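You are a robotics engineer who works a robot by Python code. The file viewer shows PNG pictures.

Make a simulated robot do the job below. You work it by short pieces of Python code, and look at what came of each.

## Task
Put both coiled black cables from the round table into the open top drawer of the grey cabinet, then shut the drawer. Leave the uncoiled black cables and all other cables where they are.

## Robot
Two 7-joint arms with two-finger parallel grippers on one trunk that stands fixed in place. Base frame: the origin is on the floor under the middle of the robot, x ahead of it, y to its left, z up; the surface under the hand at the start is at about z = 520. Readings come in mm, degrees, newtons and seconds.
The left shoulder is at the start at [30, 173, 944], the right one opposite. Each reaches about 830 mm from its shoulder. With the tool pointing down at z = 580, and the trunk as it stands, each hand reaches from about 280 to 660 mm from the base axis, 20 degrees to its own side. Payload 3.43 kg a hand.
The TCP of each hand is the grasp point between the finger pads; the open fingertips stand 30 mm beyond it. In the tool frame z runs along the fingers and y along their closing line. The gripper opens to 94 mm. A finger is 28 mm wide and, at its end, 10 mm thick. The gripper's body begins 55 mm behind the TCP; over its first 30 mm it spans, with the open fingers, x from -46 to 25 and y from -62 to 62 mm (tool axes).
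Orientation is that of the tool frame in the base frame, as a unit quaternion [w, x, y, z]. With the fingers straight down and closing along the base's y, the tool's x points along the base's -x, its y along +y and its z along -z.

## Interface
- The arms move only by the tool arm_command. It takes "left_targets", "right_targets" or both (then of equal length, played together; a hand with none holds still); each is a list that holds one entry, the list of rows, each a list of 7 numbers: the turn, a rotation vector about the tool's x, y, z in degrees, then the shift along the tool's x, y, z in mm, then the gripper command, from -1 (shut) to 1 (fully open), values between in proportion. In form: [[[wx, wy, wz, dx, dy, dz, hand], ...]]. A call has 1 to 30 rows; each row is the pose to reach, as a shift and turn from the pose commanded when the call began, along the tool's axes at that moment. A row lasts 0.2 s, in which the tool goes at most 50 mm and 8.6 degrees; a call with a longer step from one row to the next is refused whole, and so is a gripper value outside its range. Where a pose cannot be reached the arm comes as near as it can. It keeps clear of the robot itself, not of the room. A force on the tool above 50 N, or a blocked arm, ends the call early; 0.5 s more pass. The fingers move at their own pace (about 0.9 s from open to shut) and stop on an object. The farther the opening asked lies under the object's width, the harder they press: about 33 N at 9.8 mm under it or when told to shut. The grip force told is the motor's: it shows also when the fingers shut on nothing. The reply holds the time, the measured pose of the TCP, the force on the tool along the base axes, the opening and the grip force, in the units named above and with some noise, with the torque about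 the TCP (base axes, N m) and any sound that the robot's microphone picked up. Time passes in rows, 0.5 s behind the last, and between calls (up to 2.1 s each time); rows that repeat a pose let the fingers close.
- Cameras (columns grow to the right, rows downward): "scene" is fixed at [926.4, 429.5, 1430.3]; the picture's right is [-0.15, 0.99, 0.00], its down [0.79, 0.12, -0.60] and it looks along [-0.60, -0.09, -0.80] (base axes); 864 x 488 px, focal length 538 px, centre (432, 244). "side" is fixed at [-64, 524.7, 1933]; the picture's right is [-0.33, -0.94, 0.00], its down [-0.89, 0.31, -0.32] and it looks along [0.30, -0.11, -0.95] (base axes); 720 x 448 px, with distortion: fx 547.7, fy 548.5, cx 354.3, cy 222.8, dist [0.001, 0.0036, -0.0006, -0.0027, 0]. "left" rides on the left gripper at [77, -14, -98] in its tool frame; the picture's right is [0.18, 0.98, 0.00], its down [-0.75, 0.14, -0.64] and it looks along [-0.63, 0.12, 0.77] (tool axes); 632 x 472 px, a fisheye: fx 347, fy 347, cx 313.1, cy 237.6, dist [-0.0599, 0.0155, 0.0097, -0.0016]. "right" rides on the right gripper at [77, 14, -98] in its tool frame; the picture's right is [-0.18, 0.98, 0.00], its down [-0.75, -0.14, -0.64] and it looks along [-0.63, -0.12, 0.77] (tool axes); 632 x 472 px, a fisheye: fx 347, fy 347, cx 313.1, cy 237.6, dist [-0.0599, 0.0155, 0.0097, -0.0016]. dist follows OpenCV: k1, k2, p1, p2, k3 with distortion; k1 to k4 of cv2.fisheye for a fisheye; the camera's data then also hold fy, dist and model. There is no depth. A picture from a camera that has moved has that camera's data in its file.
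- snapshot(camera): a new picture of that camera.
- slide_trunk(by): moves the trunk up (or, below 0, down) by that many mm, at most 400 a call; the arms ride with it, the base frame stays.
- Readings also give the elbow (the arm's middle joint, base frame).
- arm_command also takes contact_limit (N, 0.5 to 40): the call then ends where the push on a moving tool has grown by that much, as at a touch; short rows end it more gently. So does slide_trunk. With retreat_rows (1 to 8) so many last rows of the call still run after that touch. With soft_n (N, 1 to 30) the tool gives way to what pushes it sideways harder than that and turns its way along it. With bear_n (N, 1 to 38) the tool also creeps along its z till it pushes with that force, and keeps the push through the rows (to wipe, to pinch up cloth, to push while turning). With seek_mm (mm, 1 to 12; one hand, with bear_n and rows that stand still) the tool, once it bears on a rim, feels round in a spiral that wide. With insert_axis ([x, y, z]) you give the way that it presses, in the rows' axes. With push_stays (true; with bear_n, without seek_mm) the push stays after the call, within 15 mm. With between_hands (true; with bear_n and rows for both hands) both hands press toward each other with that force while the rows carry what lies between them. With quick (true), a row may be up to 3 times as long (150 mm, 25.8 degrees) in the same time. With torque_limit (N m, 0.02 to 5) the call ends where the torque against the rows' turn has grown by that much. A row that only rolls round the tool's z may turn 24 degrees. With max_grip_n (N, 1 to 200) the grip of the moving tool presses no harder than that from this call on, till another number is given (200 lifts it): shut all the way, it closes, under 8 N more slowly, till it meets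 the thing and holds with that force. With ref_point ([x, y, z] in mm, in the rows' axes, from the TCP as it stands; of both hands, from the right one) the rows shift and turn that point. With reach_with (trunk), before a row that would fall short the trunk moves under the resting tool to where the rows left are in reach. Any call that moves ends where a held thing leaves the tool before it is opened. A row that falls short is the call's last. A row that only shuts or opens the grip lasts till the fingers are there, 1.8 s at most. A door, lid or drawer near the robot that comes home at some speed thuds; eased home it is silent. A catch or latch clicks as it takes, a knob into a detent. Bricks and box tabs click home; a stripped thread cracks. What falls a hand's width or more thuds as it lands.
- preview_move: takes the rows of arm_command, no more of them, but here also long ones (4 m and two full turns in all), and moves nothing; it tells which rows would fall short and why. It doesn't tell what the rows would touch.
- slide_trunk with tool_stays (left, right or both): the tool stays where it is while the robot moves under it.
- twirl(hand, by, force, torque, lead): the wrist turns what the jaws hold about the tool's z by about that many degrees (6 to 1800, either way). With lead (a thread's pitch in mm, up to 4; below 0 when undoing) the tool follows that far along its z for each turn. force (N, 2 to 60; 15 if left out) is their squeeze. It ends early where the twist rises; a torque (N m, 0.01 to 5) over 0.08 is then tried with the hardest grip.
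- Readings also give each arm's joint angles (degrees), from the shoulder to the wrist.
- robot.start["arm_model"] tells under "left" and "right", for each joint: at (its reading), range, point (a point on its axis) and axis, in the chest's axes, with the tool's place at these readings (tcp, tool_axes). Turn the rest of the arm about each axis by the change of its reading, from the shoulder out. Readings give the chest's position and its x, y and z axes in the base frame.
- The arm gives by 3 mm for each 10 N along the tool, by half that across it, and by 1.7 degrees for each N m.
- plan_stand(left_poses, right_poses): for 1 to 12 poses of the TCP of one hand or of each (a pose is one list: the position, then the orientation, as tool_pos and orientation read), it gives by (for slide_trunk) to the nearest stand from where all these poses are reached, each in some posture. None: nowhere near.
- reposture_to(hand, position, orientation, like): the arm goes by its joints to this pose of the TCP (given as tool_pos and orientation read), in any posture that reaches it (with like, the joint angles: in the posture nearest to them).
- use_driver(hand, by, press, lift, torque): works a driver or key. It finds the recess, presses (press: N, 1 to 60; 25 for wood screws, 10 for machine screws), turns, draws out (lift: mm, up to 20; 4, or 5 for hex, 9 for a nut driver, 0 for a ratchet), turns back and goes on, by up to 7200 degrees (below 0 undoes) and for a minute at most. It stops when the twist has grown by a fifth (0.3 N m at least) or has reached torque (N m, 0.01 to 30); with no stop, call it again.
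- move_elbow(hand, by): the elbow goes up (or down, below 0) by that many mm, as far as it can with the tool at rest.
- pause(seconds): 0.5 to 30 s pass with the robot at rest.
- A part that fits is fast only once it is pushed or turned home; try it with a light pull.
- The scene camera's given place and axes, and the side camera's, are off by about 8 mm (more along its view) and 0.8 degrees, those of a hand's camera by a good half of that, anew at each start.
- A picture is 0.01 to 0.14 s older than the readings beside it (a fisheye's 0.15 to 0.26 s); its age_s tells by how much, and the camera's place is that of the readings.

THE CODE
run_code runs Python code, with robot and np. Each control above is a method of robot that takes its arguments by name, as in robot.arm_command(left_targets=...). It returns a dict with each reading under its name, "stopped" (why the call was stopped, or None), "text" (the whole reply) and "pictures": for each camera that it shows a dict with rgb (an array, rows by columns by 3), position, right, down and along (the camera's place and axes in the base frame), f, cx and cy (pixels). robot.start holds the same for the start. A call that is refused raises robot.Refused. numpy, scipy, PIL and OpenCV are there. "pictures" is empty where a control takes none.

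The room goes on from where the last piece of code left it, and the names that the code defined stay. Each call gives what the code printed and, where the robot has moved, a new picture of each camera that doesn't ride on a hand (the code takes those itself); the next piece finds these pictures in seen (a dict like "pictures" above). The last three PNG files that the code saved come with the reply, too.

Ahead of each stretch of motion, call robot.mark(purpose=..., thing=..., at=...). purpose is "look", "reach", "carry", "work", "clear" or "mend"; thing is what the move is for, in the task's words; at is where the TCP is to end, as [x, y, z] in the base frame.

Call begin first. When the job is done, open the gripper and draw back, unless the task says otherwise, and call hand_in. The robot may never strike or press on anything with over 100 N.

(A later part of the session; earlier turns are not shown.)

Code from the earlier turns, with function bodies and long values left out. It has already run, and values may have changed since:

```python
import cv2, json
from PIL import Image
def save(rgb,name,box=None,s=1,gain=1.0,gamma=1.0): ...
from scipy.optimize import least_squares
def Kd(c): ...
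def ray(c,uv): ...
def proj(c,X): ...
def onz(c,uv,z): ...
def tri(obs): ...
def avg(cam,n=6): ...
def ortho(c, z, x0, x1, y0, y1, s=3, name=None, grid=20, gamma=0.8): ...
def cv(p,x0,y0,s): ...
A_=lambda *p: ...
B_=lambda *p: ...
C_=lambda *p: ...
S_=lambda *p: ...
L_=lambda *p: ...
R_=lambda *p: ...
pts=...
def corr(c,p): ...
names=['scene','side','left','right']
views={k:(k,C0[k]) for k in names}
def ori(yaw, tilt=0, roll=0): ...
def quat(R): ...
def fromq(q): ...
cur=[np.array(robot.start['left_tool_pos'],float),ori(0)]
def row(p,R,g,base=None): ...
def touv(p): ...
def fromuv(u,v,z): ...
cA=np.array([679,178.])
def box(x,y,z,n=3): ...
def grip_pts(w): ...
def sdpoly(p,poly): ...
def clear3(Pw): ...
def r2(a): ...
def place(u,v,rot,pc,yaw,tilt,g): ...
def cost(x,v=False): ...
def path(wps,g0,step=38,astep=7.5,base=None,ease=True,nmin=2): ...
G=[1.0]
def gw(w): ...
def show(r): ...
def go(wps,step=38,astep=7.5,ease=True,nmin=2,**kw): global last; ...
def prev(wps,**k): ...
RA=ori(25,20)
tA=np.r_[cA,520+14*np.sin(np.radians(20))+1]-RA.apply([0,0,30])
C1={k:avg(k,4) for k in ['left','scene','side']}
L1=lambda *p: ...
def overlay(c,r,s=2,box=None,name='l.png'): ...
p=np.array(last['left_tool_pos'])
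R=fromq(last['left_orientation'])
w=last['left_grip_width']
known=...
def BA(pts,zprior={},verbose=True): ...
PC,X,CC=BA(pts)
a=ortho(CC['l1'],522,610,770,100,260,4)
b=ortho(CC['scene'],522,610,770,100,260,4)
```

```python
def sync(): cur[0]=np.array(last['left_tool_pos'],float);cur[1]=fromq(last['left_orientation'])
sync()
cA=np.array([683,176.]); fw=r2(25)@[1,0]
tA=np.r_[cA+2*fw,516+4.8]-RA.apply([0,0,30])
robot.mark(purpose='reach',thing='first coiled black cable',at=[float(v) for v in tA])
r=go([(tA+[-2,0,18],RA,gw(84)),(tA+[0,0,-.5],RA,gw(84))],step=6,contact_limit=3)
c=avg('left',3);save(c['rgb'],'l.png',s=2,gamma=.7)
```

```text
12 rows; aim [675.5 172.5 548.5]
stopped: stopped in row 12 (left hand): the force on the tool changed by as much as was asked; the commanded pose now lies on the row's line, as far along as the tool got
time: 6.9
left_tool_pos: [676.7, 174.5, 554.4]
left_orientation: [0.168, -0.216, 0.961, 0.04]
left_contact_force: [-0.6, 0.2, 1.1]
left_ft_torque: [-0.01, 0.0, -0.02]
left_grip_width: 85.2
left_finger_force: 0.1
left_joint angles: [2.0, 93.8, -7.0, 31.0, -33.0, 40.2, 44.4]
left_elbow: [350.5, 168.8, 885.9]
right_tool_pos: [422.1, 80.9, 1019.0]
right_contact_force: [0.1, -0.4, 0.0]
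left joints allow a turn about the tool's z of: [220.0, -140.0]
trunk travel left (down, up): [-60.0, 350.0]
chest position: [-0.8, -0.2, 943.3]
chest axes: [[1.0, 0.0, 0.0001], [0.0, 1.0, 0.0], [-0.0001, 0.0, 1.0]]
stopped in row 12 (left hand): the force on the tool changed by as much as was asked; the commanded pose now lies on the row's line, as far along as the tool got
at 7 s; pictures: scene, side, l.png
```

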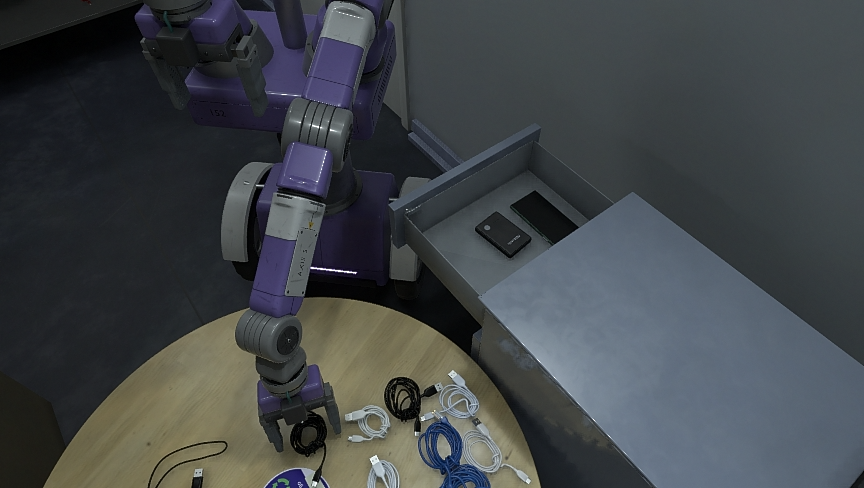

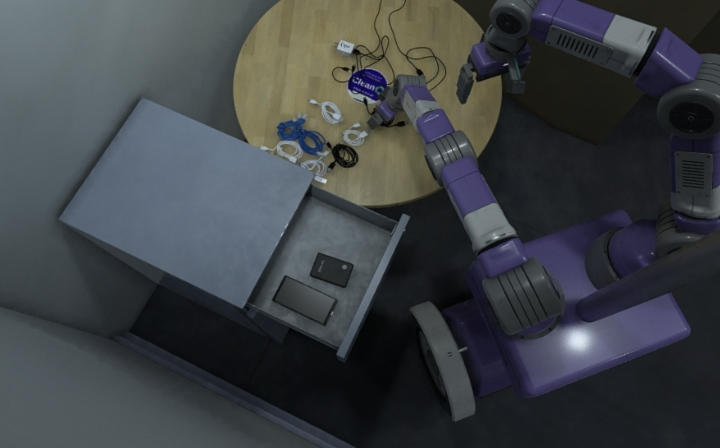

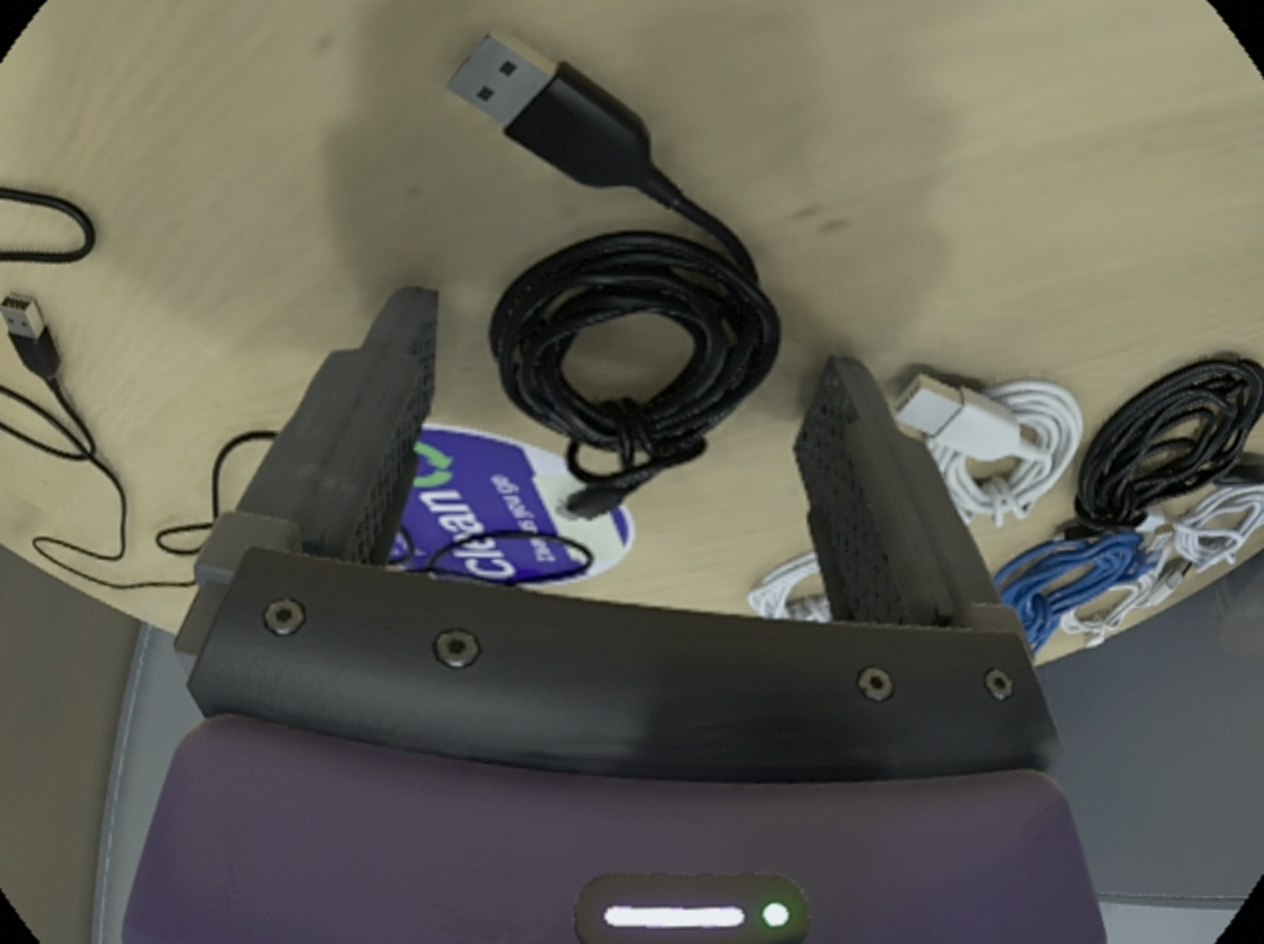

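```python
views['l2']=('left',c)
L2=lambda *p:('l2',cv(p,0,0,2))
pts['usbA'].append(L2(497,81)); pts['usbW2'].append(L2(924,404)); pts['mark1'].append(L2(834,223)); pts['mark2'].append(L2(806,211)); pts['smallA'].append(L2(565,513))
pts['mark3']=[L1(385,33),L2(323,42)]
pts['loop']=[L1(570,360),L2(590,478)]
pts.pop('holeA')
PC,X,CC=BA(pts)
a=ortho(CC['l2'],525,610,770,100,260,4); b=ortho(corr(seen['scene'],PC['scene']),525,610,770,100,260,4)
Image.fromarray(np.hstack([a,b])).save('a.png')
overlay(corr(avg('scene')  ,PC['scene']),last,8,(245,380,365,488),'b.png')
p=np.array(last['left_tool_pos']);R=fromq(last['left_orientation']);w=last['left_grip_width']
print(p+R.apply([[14,w/2,30],[14,-w/2,30],[-14,w/2,30],[-14,-w/2,30]]))
```

```text
[[-2.69  2.33 -5.06 -0.55 -0.02  0.62]
 [ 0.84 -3.55  9.27  0.23 -0.11  0.3 ]
 [-1.7  -0.17 -2.58 -0.06  0.16  0.25]
 [ 0.95  0.37  7.01 -0.28 -0.03 -0.02]
 [ 0.39 -0.14 -0.32  0.04 -0.03 -0.05]
 [ 0.78  0.41 -1.28 -0.06  0.14  0.08]
 [-0.17 -0.46  0.58  0.05  0.14 -0.06]]
cabFR [491.2 431.9 705. ] [0.2, 0.9, 0.6, 0.1]
cabFL [234.8 688.1 708.7] [0.2, 0.3, 0.2]
frontR_out [314.8 254.8 697.4] [0.3, 0.2]
frontR_in [327.1 266.8 696.6] [0.1, 0.1]
frontL_in [ 70.6 522.9 695.3] [0.0, 0.0]
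frontL_out [ 57.7 509.8 695.8] [0.0, 0.0]
button [272.8 435.7 609. ] [0.1, 0.3, 0.1]
pb1 [224.8 450.8 602.8] [0.0, 0.2, 0.1]
pb2 [283.7 522.2 605.6] [0.3, 0.1, 0.2]
phone1 [202.8 478.7 599.6] [0.1, 0.2, 0.1]
floorBR [486.1 455.1 591.1] [0.6, 0.3]
sideTopFR [315.9 284.3 678.1] [0.7, 0.4]
usbA [640.  120.4 522.6] [0.4, 0.5, 0.6, 0.3, 0.2]
smallA [757.7 205.4 521. ] [1.1, 0.6, 0.3, 0.5, 0.8]
usbB [572.9 381.  524.9] [0.1, 0.3, 0.4, 0.4]
usbW [545.3 402.6 521.9] [0.5, 0.7, 0.6, 0.5, 0.4]
smallB [656.6 356.3 520.4] [0.2, 0.1, 0.3]
usbW2 [647.5 236.4 525.2] [0.2, 0.6, 0.7, 0.6, 0.4]
mark1 [630.6 184.8 518.1] [0.3, 0.9, 0.7]
smallW2 [680.4 246.6 520.8] [0.5, 0.2, 0.8, 0.1]
mark2 [632.7 179.7 516.8] [0.1, 0.4, 0.3]
mark3 [646.6  91.9 523. ] [0.1, 0.1]
loop [707.8 183.7 538.8] [0.1, 0.0]
[[655.70710779 211.84830605 521.61032919]
 [692.22310968 134.87112023 521.24362876]
 [679.51383199 223.0962308  531.13524766]
 [716.02983387 146.11904498 530.76854723]]
at 7 s; pictures: a.png, b.png
```

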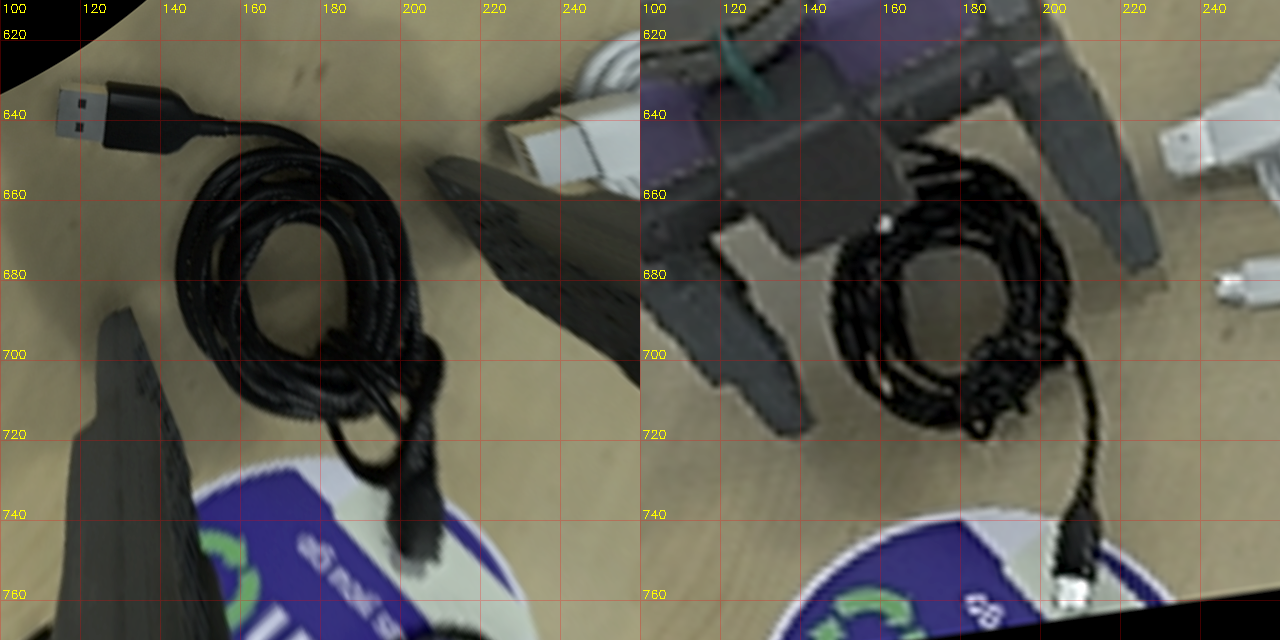

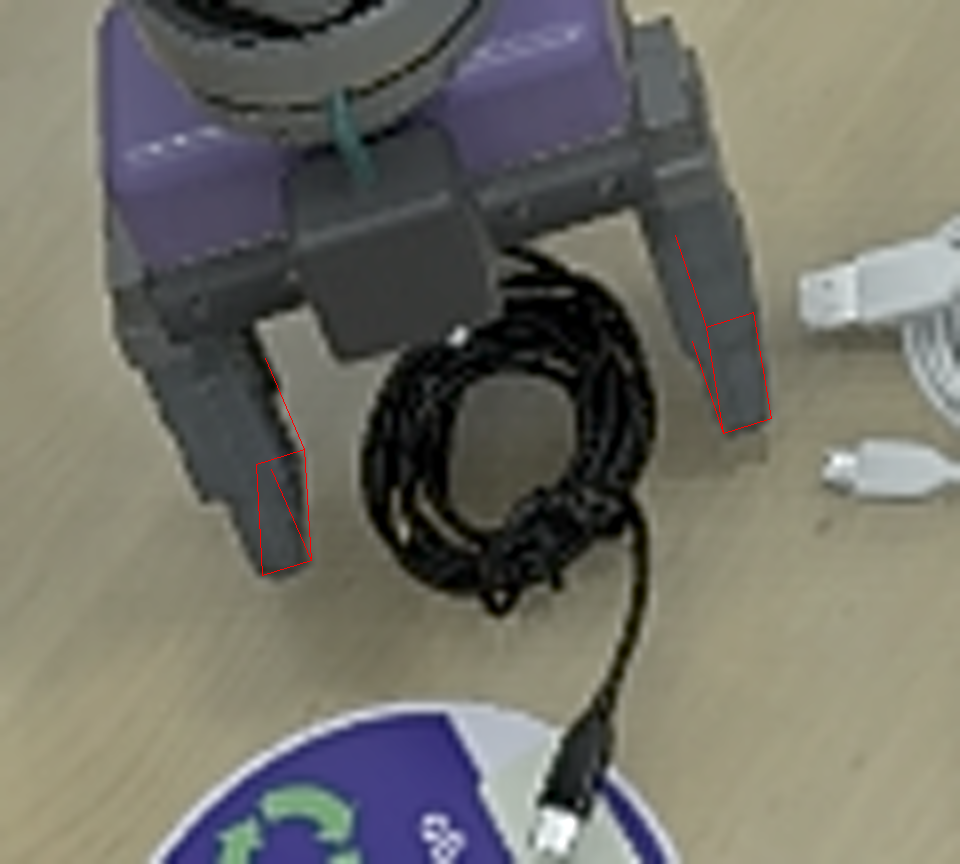

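```python
def grip(g,n=1,**kw):
    global last
    last=robot.arm_command(left_targets=[[[0,0,0,0,0,0,g]]*n],**kw);G[0]=g;show(last);return last
r=grip(-1,1,max_grip_n=14)
graspA=(np.array(r['left_tool_pos']),fromq(r['left_orientation']))
c=avg('left',2);save(c['rgb'],'l.png',s=2,gamma=.7)
```

```text
stopped: None
time: 11.0
left_tool_pos: [676.3, 173.4, 553.3]
left_orientation: [0.173, -0.216, 0.96, 0.039]
left_contact_force: [0.1, 0.1, -0.5]
left_mean force: [-0.03, 0.15, -0.08]
left_ft_torque: [-0.03, 0.03, -0.01]
left_grip_width: 20.9
left_finger_force: 8.7
left_joint angles: [1.7, 93.0, -7.4, 32.8, -33.2, 38.8, 45.3]
left_elbow: [349.3, 171.3, 888.8]
right_tool_pos: [422.2, 80.9, 1019.0]
right_contact_force: [-0.3, 0.2, -0.4]
left joints allow a turn about the tool's z of: [220.0, -140.0]
trunk travel left (down, up): [-60.0, 350.0]
chest position: [-0.7, -0.2, 943.3]
chest axes: [[1.0, 0.0, 0.0], [0.0, 1.0, 0.0], [0.0, 0.0, 1.0]]
at 11 s; pictures: scene, side, l.png
```

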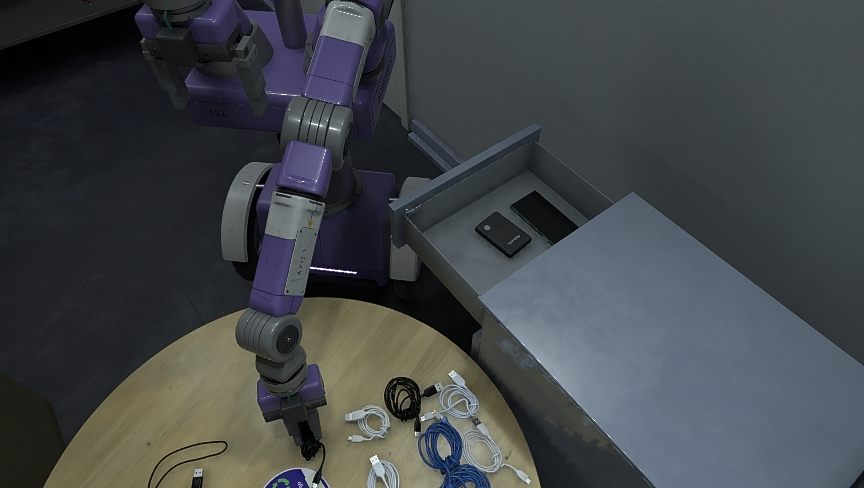

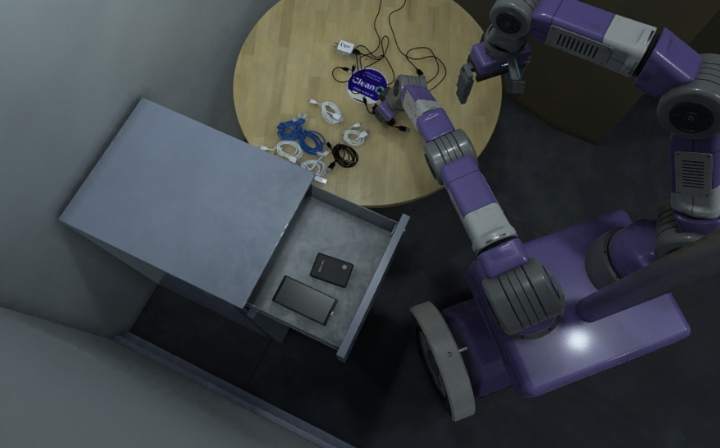

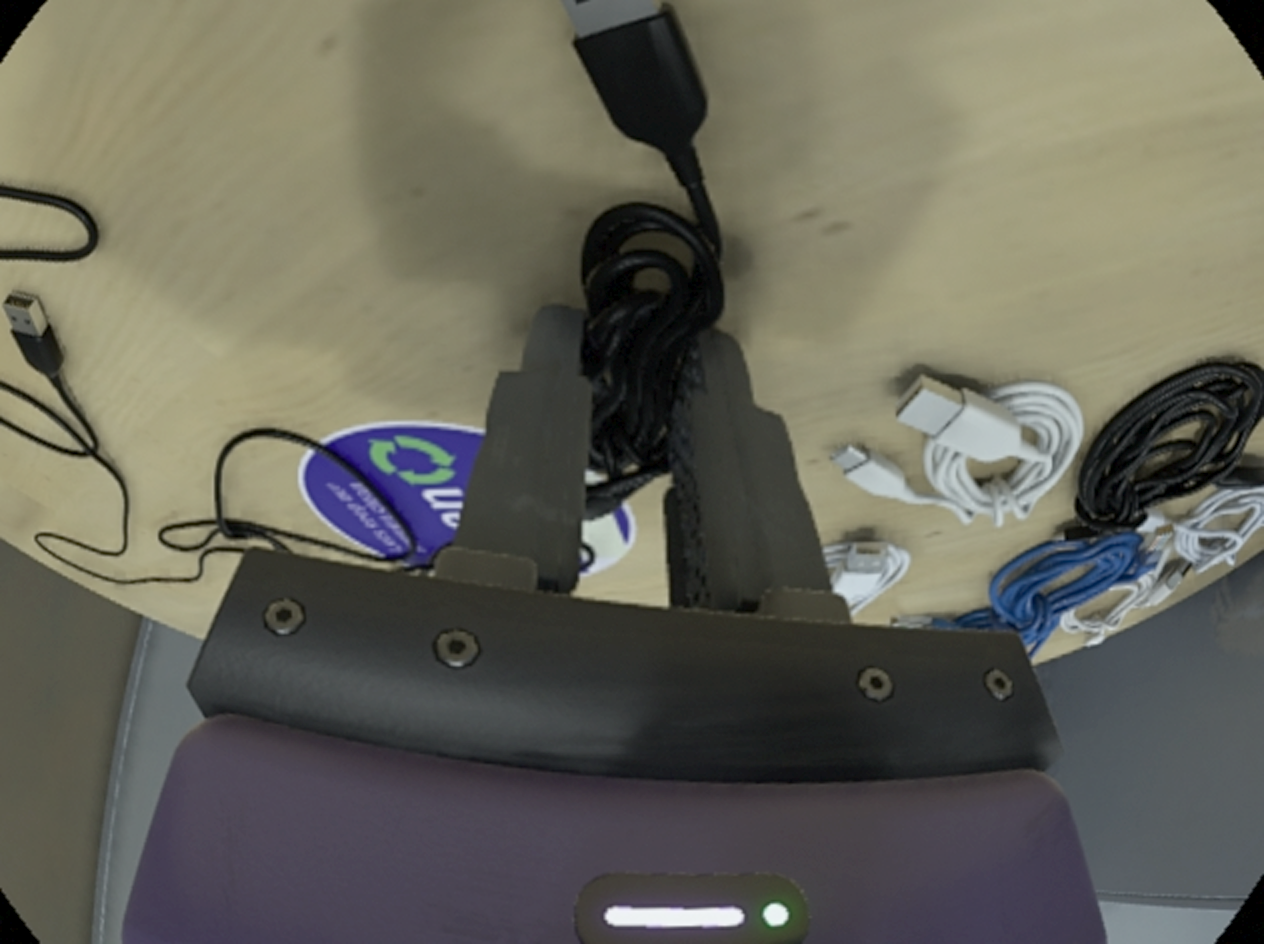

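```python
sync()
O=X['frontR_in'][:2]-[1,0]; V=(X['frontL_in']-X['frontR_in']+X['cabFL']-X['cabFR'])[:2]; V/=np.linalg.norm(V); U=np.array([V[1],-V[0]])
robot.mark(purpose='carry',thing='first coiled black cable',at=[float(v) for v in fromuv(160,95,627)])
r=go([(cur[0]+[-6,5,45],RA,-1),(np.array([590,265,745.]),ori(22,20),-1)],step=30)
C2={k:avg(k,3) for k in ['left','scene','side','right']}
save(C2['left']['rgb'],'l.png',s=2,gamma=.7);save(C2['right']['rgb'],'r.png',s=2,gamma=.7)
save(C2['scene']['rgb'],'a.png',(260,280,460,460),5,gamma=.7)
```

```text
10 rows; aim [590. 265. 745.]
stopped: None
time: 13.5
left_tool_pos: [591.7, 267.3, 748.7]
left_orientation: [0.166, -0.186, 0.968, 0.033]
left_contact_force: [0.4, -0.1, 0.1]
left_ft_torque: [0.0, 0.03, 0.0]
left_grip_width: 19.8
left_finger_force: 11.7
left_joint angles: [1.0, 46.9, -9.9, 85.7, -34.8, 30.0, 39.9]
left_elbow: [288.7, 251.5, 1122.4]
right_tool_pos: [422.3, 80.9, 1018.9]
right_contact_force: [0.2, 0.0, 0.2]
left joints allow a turn about the tool's z of: [230.0, -160.0]
trunk travel left (down, up): [-60.0, 350.0]
chest position: [-0.6, -0.2, 943.3]
chest axes: [[1.0, 0.0, -0.0002], [0.0, 1.0, 0.0001], [0.0002, -0.0001, 1.0]]
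at 14 s; pictures: scene, side, l.png, r.png, a.png
```

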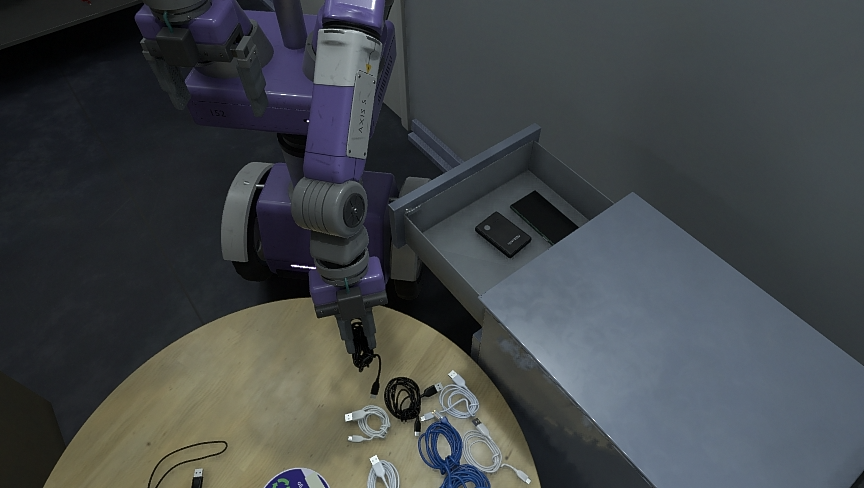

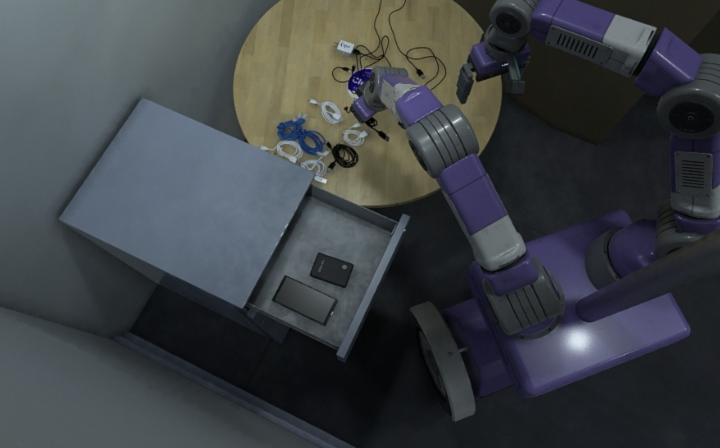

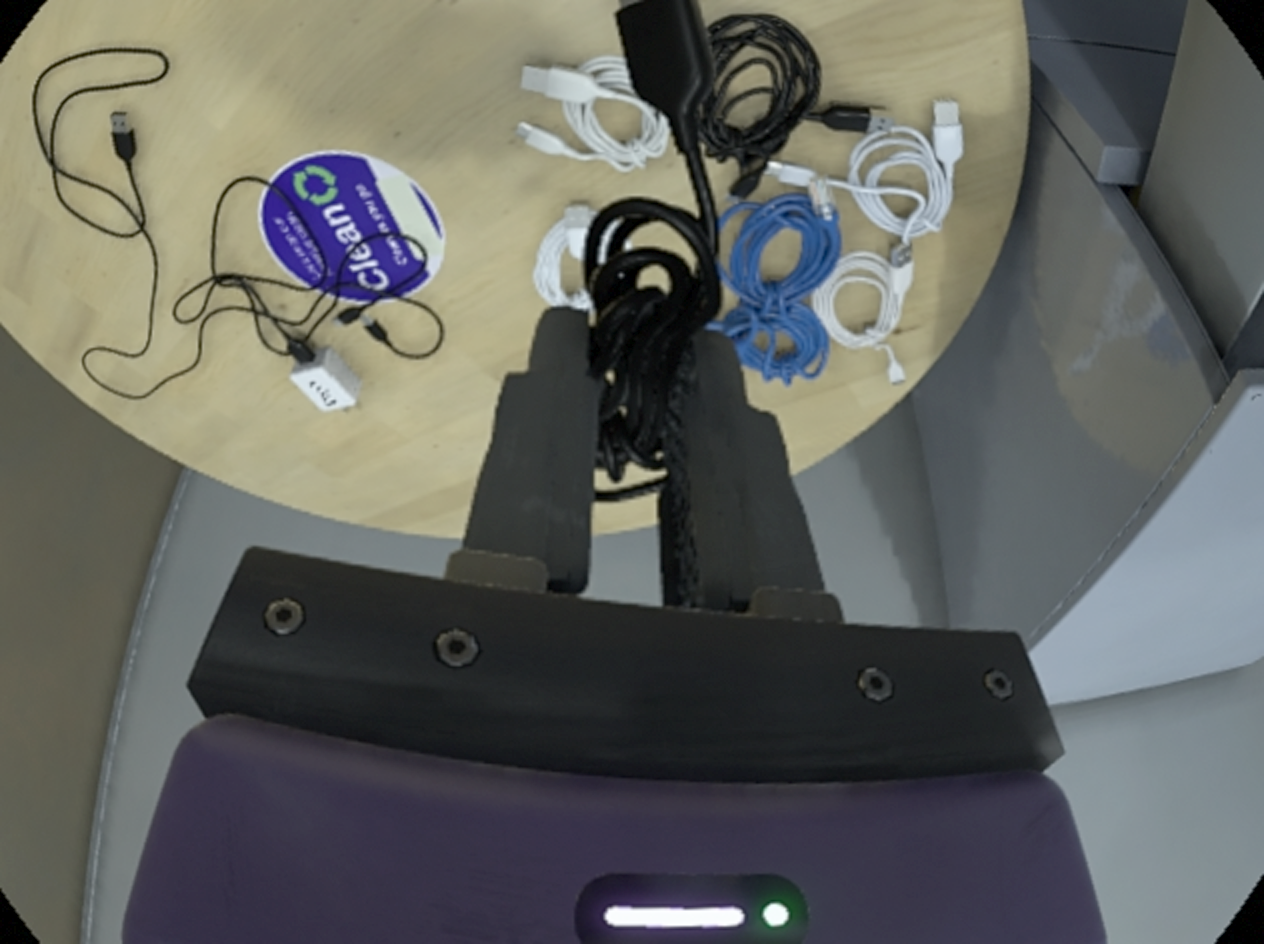

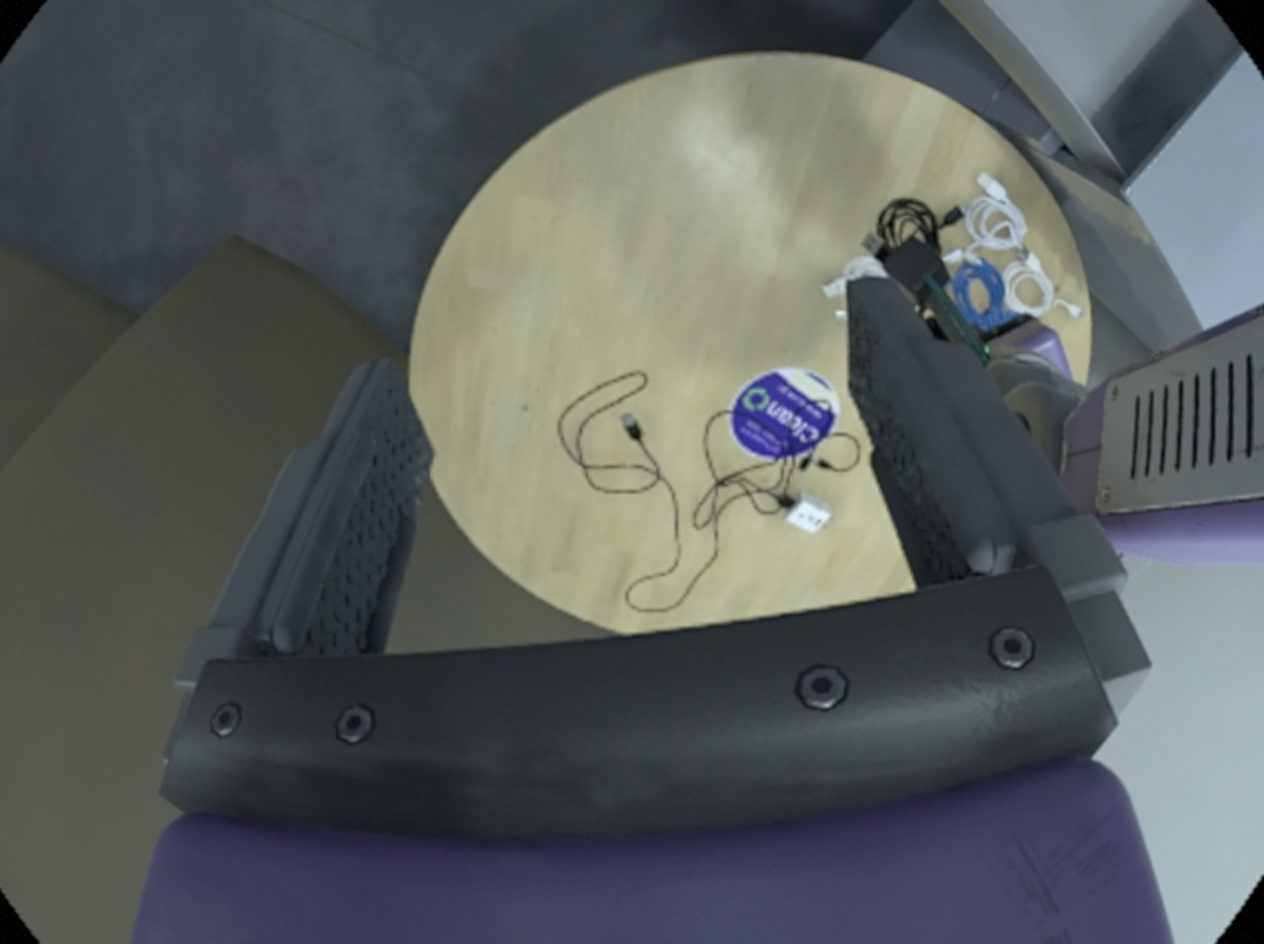

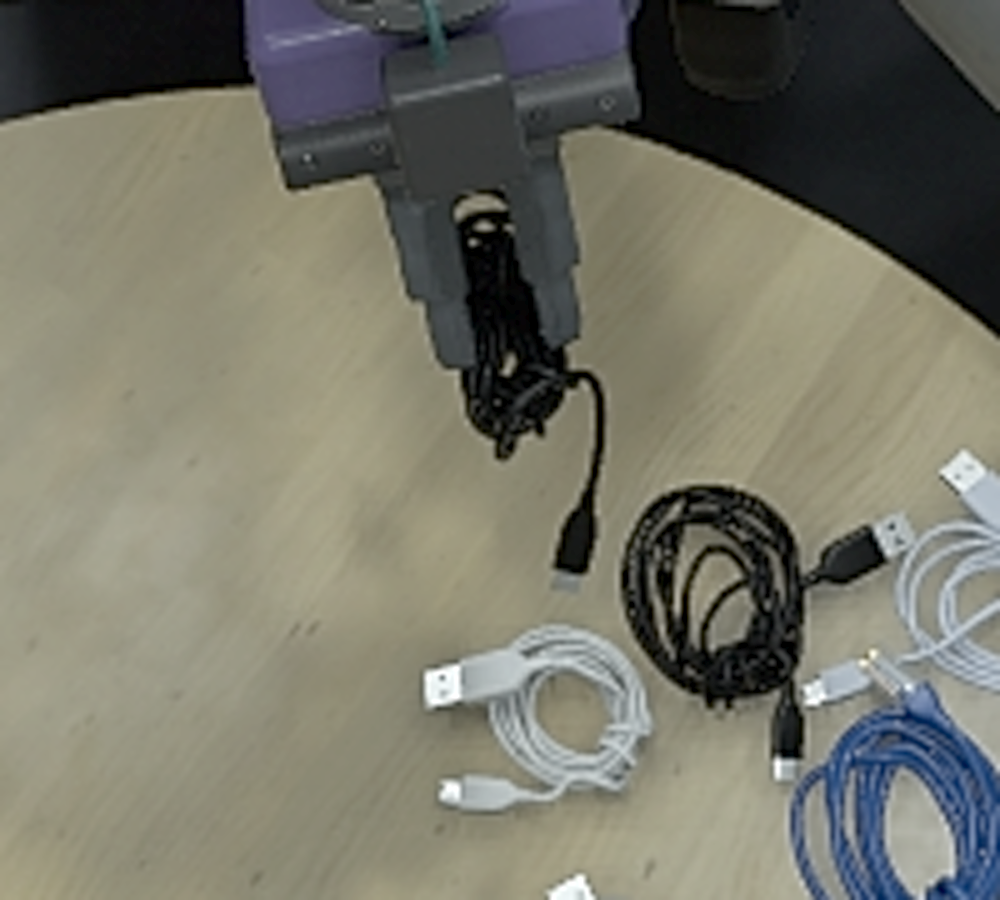

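```python
views['l3']=('left',C2['left']); L3=lambda *p:('l3',cv(p,0,0,2))
pts['usbW'].append(L3(946,112)); pts['usbB'].append(L3(881,122)); pts['usbW2'].append(L3(535,77)); pts['smallW2'].append(L3(525,130)); pts['cabFR'].append(L3(1238,369))
pts['usbU']=[L3(121,124),L2(21,320),L1(108,248),S_(810,304),R_(627,419)]
PC,X,CC=BA(pts,{'mark1':(520,.7),'mark2':(520,.7),'mark3':(520,1)})
p=np.array(last['left_tool_pos']);R=fromq(last['left_orientation']);tip=p+R.apply([0,0,30])
sd=corr(C2['side'],PC['side']);sc=corr(C2['scene'],PC['scene']);rc=corr(C2['right'],PC['right'])
u_,e=tri([(sd,(386,138)),(rc,R_(872,241)[1])]);print('usb',u_,e,r2(-22)@(u_-tip)[:2],(u_-tip)[2])
for dz in (0,-10,-20,-30,-40):
    q=onz(sc,cv((564,590),260,280,5),tip[2]+dz); k=onz(sc,cv((585,378),260,280,5),tip[2]+3);print(dz,r2(-22)@(q-tip)[:2],np.linalg.norm(q-k))
a=ortho(CC['l3'],526,530,690,250,420,4); b=ortho(CC['scene'],526,530,690,250,420,4)
Image.fromarray(np.hstack([a,b])).save('a.png')
save(C2['side']['rgb'],'b.png',(310,70,410,170),8,gamma=.7)
print('lower front', touv(tri([(CC['l3'],L3(1147,146)[1]),(CC['scene'],B_(411,936)[1])])[0]),tri([(CC['l3'],L3(1147,146)[1]),(CC['scene'],B_(411,936)[1])]))
print('lower front in', touv(tri([(CC['l3'],L3(1105,146)[1]),(CC['scene'],B_(440,965)[1])])[0]))
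for k in ['cabFR','cabFL','floorBR','sideTopFR','frontL_out']: print(k,touv(X[k]).round(1))
```

```text
[[-2.35  6.36 -4.5  -0.31 -0.04  0.72]
 [ 0.81 -3.56  9.83  0.22 -0.11  0.32]
 [-1.55 -0.04 -2.9  -0.05  0.09  0.26]
 [ 1.02  0.1   8.8  -0.34  0.07 -0.16]
 [ 0.52 -0.45 -0.11  0.03  0.   -0.06]
 [ 0.93  0.92 -1.53 -0.1   0.18  0.03]
 [ 0.16  0.16  0.36  0.02  0.1  -0.  ]
 [-0.93  0.61 -0.28 -0.04 -0.09  0.04]]
cabFR [492.3 432.  702. ] [1.4, 0.8, 0.7, 0.7, 0.7]
cabFL [234.9 688.4 708.1] [0.2, 0.3, 0.2]
frontR_out [314.6 254.9 697.4] [0.2, 0.1]
frontR_in [326.9 266.9 696.6] [0.2, 0.1]
frontL_in [ 70.7 523.2 695.7] [0.0, 0.0]
frontL_out [ 57.7 510.1 696.3] [0.1, 0.1]
button [272.6 435.7 609.1] [0.1, 0.4, 0.2]
pb1 [224.6 450.9 603. ] [0.0, 0.2, 0.1]
pb2 [283.6 522.2 605.4] [0.2, 0.1, 0.2]
phone1 [202.7 478.7 599.7] [0.1, 0.1, 0.1]
floorBR [486.2 455.1 590.6] [0.6, 0.3]
sideTopFR [315.7 284.3 678.1] [0.8, 0.4]
usbA [639.6 120.6 523.7] [0.4, 0.6, 0.5, 0.2, 0.3]
smallA [757.3 205.5 522.1] [1.1, 0.4, 0.4, 0.5, 1.0]
usbB [572.3 381.  525.7] [0.5, 0.3, 0.5, 0.4, 0.4]
usbW [545.1 402.6 522.8] [0.5, 0.6, 0.5, 0.3, 0.4, 0.4]
smallB [656.3 356.  520.9] [0.2, 0.0, 0.3]
usbW2 [647.3 236.5 526.3] [0.3, 0.9, 0.8, 0.7, 0.5, 0.2]
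mark1 [630.1 184.6 519.8] [0.5, 0.8, 0.7]
smallW2 [680.  246.8 521.7] [0.5, 0.3, 0.6, 0.2, 0.4]
mark2 [631.8 179.  519.4] [0.9, 0.2, 0.3]
mark3 [648.6  91.4 520.1] [0.2, 0.1]
loop [707.5 183.8 539.8] [0.0, 0.0]
usbU [768.7  18.4 522.1] [0.5, 0.3, 0.1, 0.4, 0.8]
usb [533.5 230.7 684.2] [0.5, 0.5] [-77.67979283 -12.15383422] -36.21824466516375
0 [84.51901354  2.03034998] 61.006940266826376
-10 [80.52264903  1.76446044] 58.64142343446014
-20 [76.52628453  1.49857089] 58.20540848697518
-30 [72.52992002  1.23268134] 59.74115721065416
-40 [68.53355552  0.9667918 ] 63.10487624278342
lower front [228.38925824   7.61318501] (array([482.1, 433.8, 584. ]), [10.2, 10.2])
lower front in [243.30996926   8.9482441 ]
cabFR [234.3  -0.9]
cabFL [233.8 362.4]
floorBR [246.4  19.8]
sideTopFR [ 5.1 19.7]
frontL_out [-17.5 361.8]
at 14 s; pictures: a.png, b.png
```

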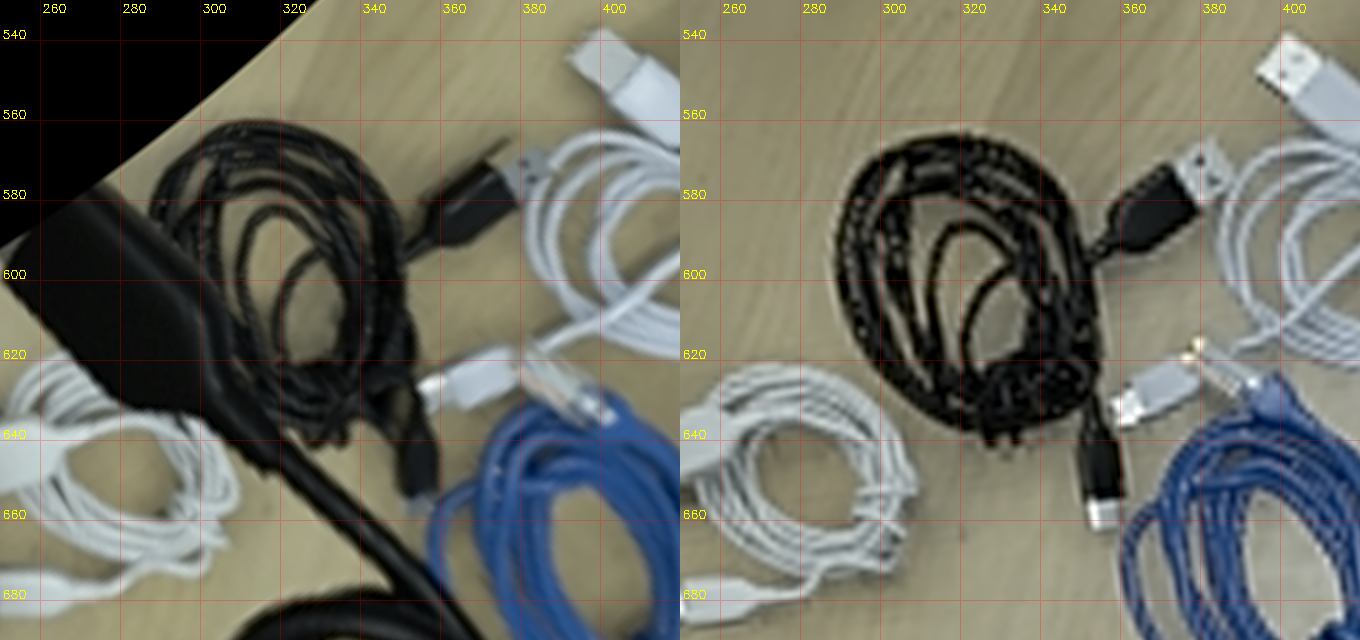

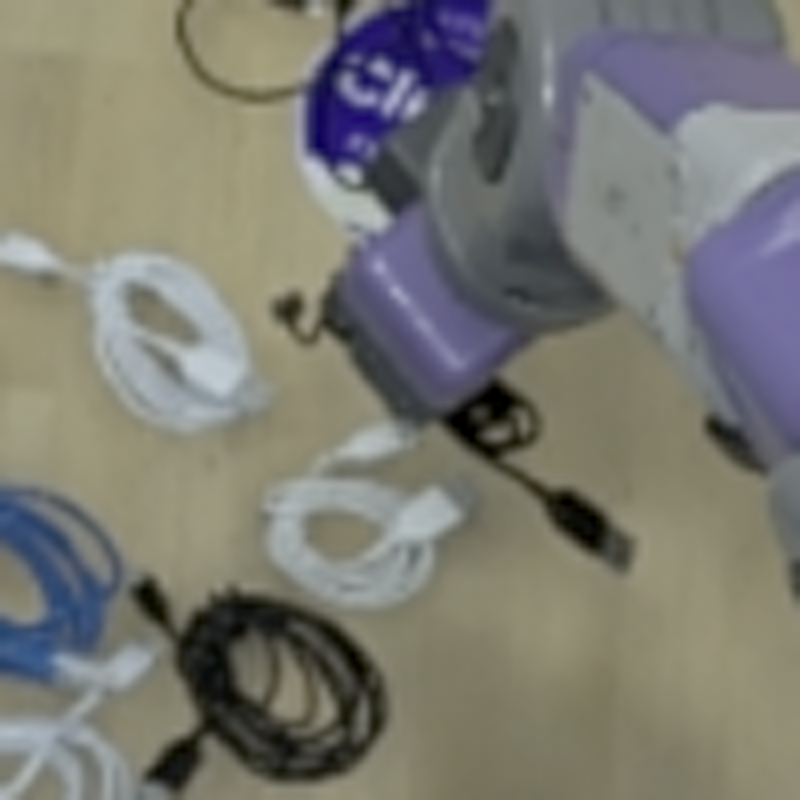

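```python
sync()
RP=ori(12,20); tP=fromuv(171,94,592+4.8)-RP.apply([0,0,30]); print(tP)
robot.mark(purpose='carry',thing='first coiled black cable',at=[float(v) for v in tP])
wp=[(np.array([470,335,795.]),ori(17,20),-1),(tP+np.r_[-26*U,162],RP,-1),(tP+np.r_[-12*U,52],RP,-1)]
prev(wp)
r=go(wp,step=30)
C3={k:avg(k,3) for k in ['left','scene','side']}
save(C3['left']['rgb'],'l.png',s=2,gamma=.7)
save(C3['scene']['rgb'],'a.png',(370,100,670,340),4,gamma=.7)
```

```text
[370.38699051 452.11353131 624.99077862]
13 every row is in reach
16 rows; aim [361.9 443.6 677. ]
stopped: None
time: 17.3
left_tool_pos: [361.2, 441.8, 676.7]
left_orientation: [0.175, -0.104, 0.979, 0.018]
left_contact_force: [0.1, 0.0, 0.1]
left_ft_torque: [-0.01, -0.02, 0.0]
left_grip_width: 19.5
left_finger_force: 12.4
left_joint angles: [39.9, 30.8, -6.3, 120.0, -25.1, -1.8, -10.5]
left_elbow: [178.7, 383.8, 1142.3]
right_tool_pos: [422.2, 80.7, 1019.1]
right_contact_force: [0.0, -0.5, 0.6]
left joints allow a turn about the tool's z of: [230.0, -300.0]
trunk travel left (down, up): [-60.0, 350.0]
chest position: [-0.7, -0.3, 943.3]
chest axes: [[1.0, 0.0, 0.0], [0.0, 1.0, 0.0001], [0.0, -0.0001, 1.0]]
at 17 s; pictures: scene, side, l.png, a.png
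```

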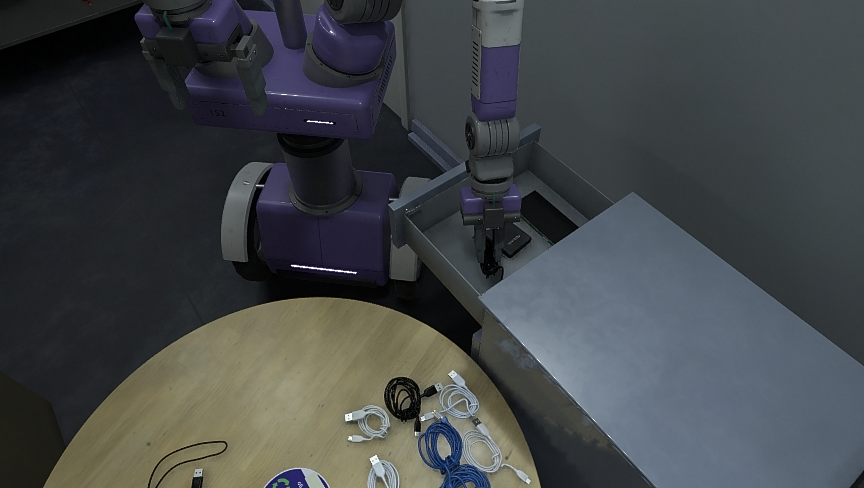

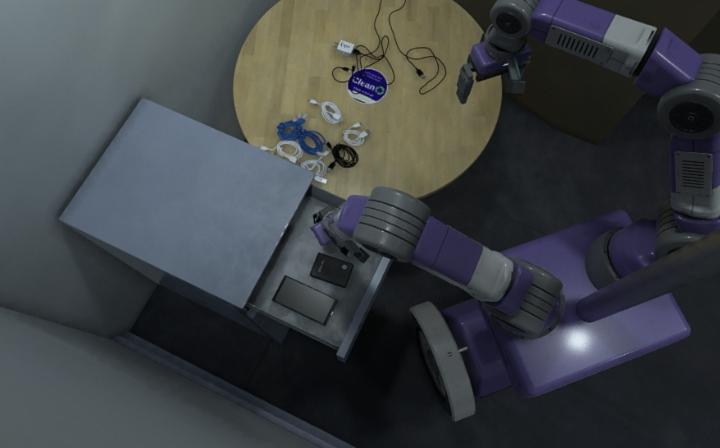

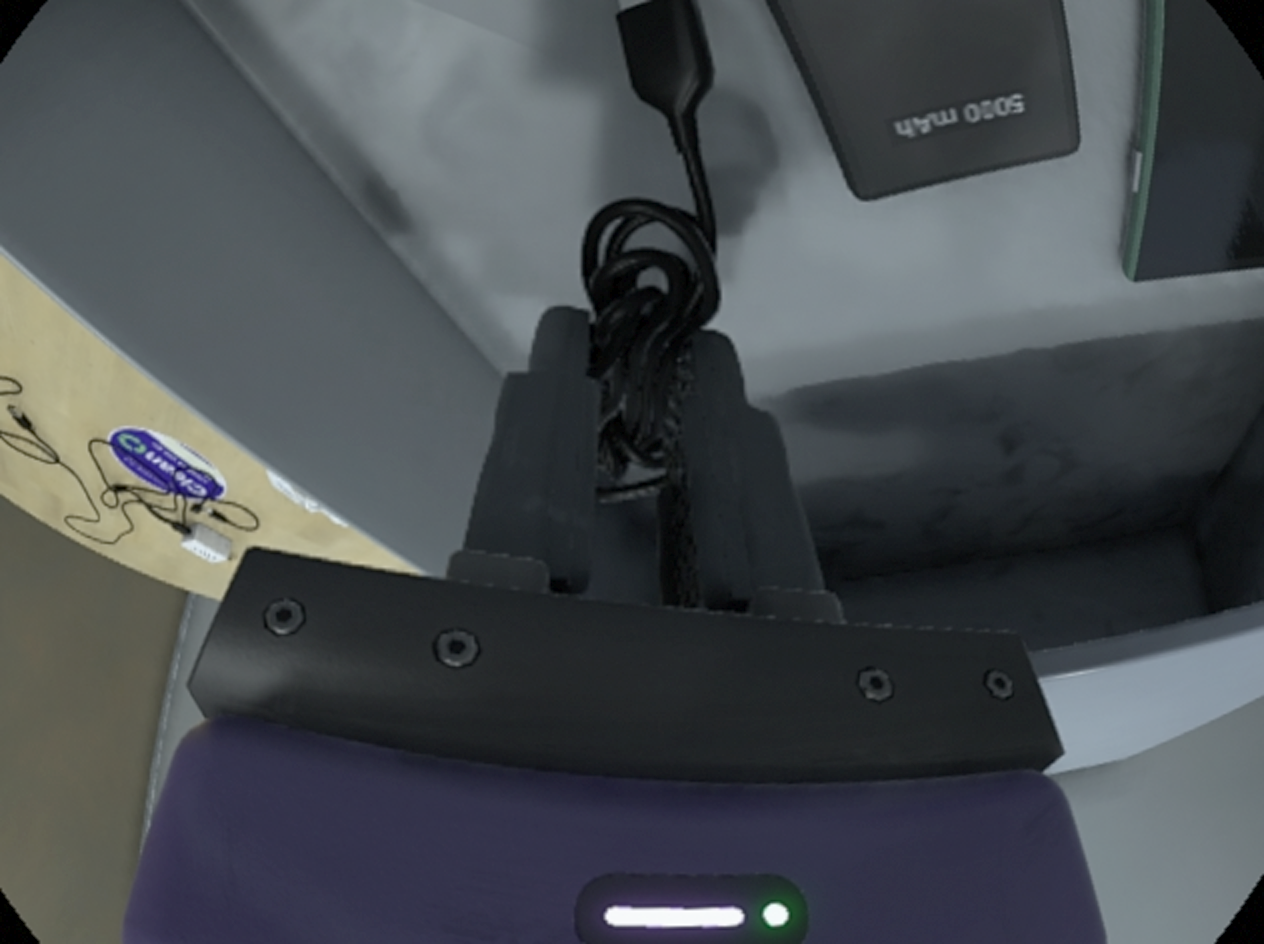

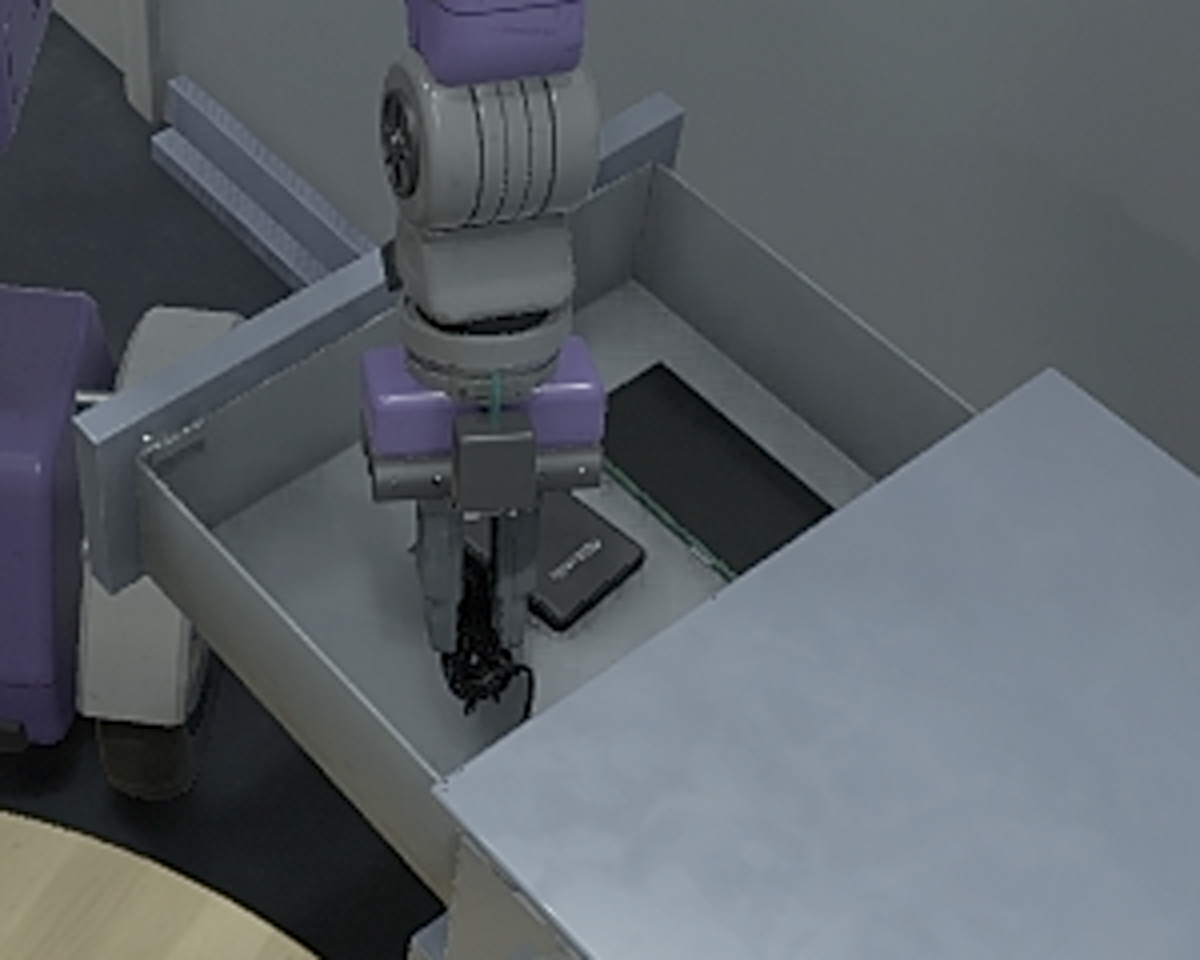

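```python
sync()
tP=fromuv(183,89,592+4.8)-RP.apply([0,0,30])
robot.mark(purpose='carry',thing='first coiled black cable',at=[float(v) for v in tP])
r=go([(tP+np.r_[-4*U,22],RP,-1),(tP+[0,0,1],RP,-1)],step=6,contact_limit=3)
c=avg('left',2);save(c['rgb'],'l.png',s=1.5,gamma=.7)
if r['left_tool_pos'][2]<634:
    robot.mark(purpose='clear',thing='first coiled black cable',at=[float(v) for v in tP+np.r_[-25*U,120]])
    r=grip(gw(68))
    c=avg('left',2);save(c['rgb'],'l2.png',s=2,gamma=.7)
```

```text
12 rows; aim [382.4 457.1 626. ]
stopped: stopped in row 12 (left hand): the force on the tool changed by as much as was asked; the commanded pose now lies on the row's line, as far along as the tool got
time: 20.6
left_tool_pos: [383.5, 457.9, 628.5]
left_orientation: [0.175, -0.104, 0.979, 0.018]
left_contact_force: [0.6, 0.5, 1.6]
left_ft_torque: [-0.02, 0.02, 0.04]
left_grip_width: 19.5
left_finger_force: 12.6
left_joint angles: [41.9, 40.6, -5.2, 111.0, -25.2, -2.9, -10.8]
left_elbow: [203.9, 398.8, 1096.5]
right_tool_pos: [422.1, 80.7, 1019.1]
right_contact_force: [0.7, -0.3, 0.2]
left joints allow a turn about the tool's z of: [260.0, -300.0]
trunk travel left (down, up): [-60.0, 350.0]
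chest position: [-0.8, -0.3, 943.3]
chest axes: [[1.0, 0.0, 0.0001], [0.0, 1.0, 0.0001], [-0.0001, -0.0001, 1.0]]
stopped in row 12 (left hand): the force on the tool changed by as much as was asked; the commanded pose now lies on the row's line, as far along as the tool got
stopped: None
time: 21.8
left_tool_pos: [383.2, 457.8, 628.4]
left_orientation: [0.174, -0.105, 0.979, 0.019]
left_contact_force: [0.8, -0.1, -0.9]
left_mean force: [0.08, -0.24, 0.26]
left_ft_torque: [-0.02, -0.01, -0.01]
left_grip_width: 68.0
left_finger_force: 0.1
left_joint angles: [41.9, 40.6, -5.2, 111.1, -25.2, -2.9, -10.8]
left_elbow: [205.3, 400.6, 1097.8]
right_tool_pos: [422.2, 80.9, 1019.0]
right_contact_force: [-0.1, -0.7, -0.2]
left joints allow a turn about the tool's z of: [260.0, -300.0]
trunk travel left (down, up): [-60.0, 350.0]
chest position: [-0.7, -0.2, 943.3]
chest axes: [[1.0, 0.0, 0.0], [0.0, 1.0, 0.0], [0.0, 0.0, 1.0]]
at 22 s; pictures: scene, side, l.png, l2.png
```

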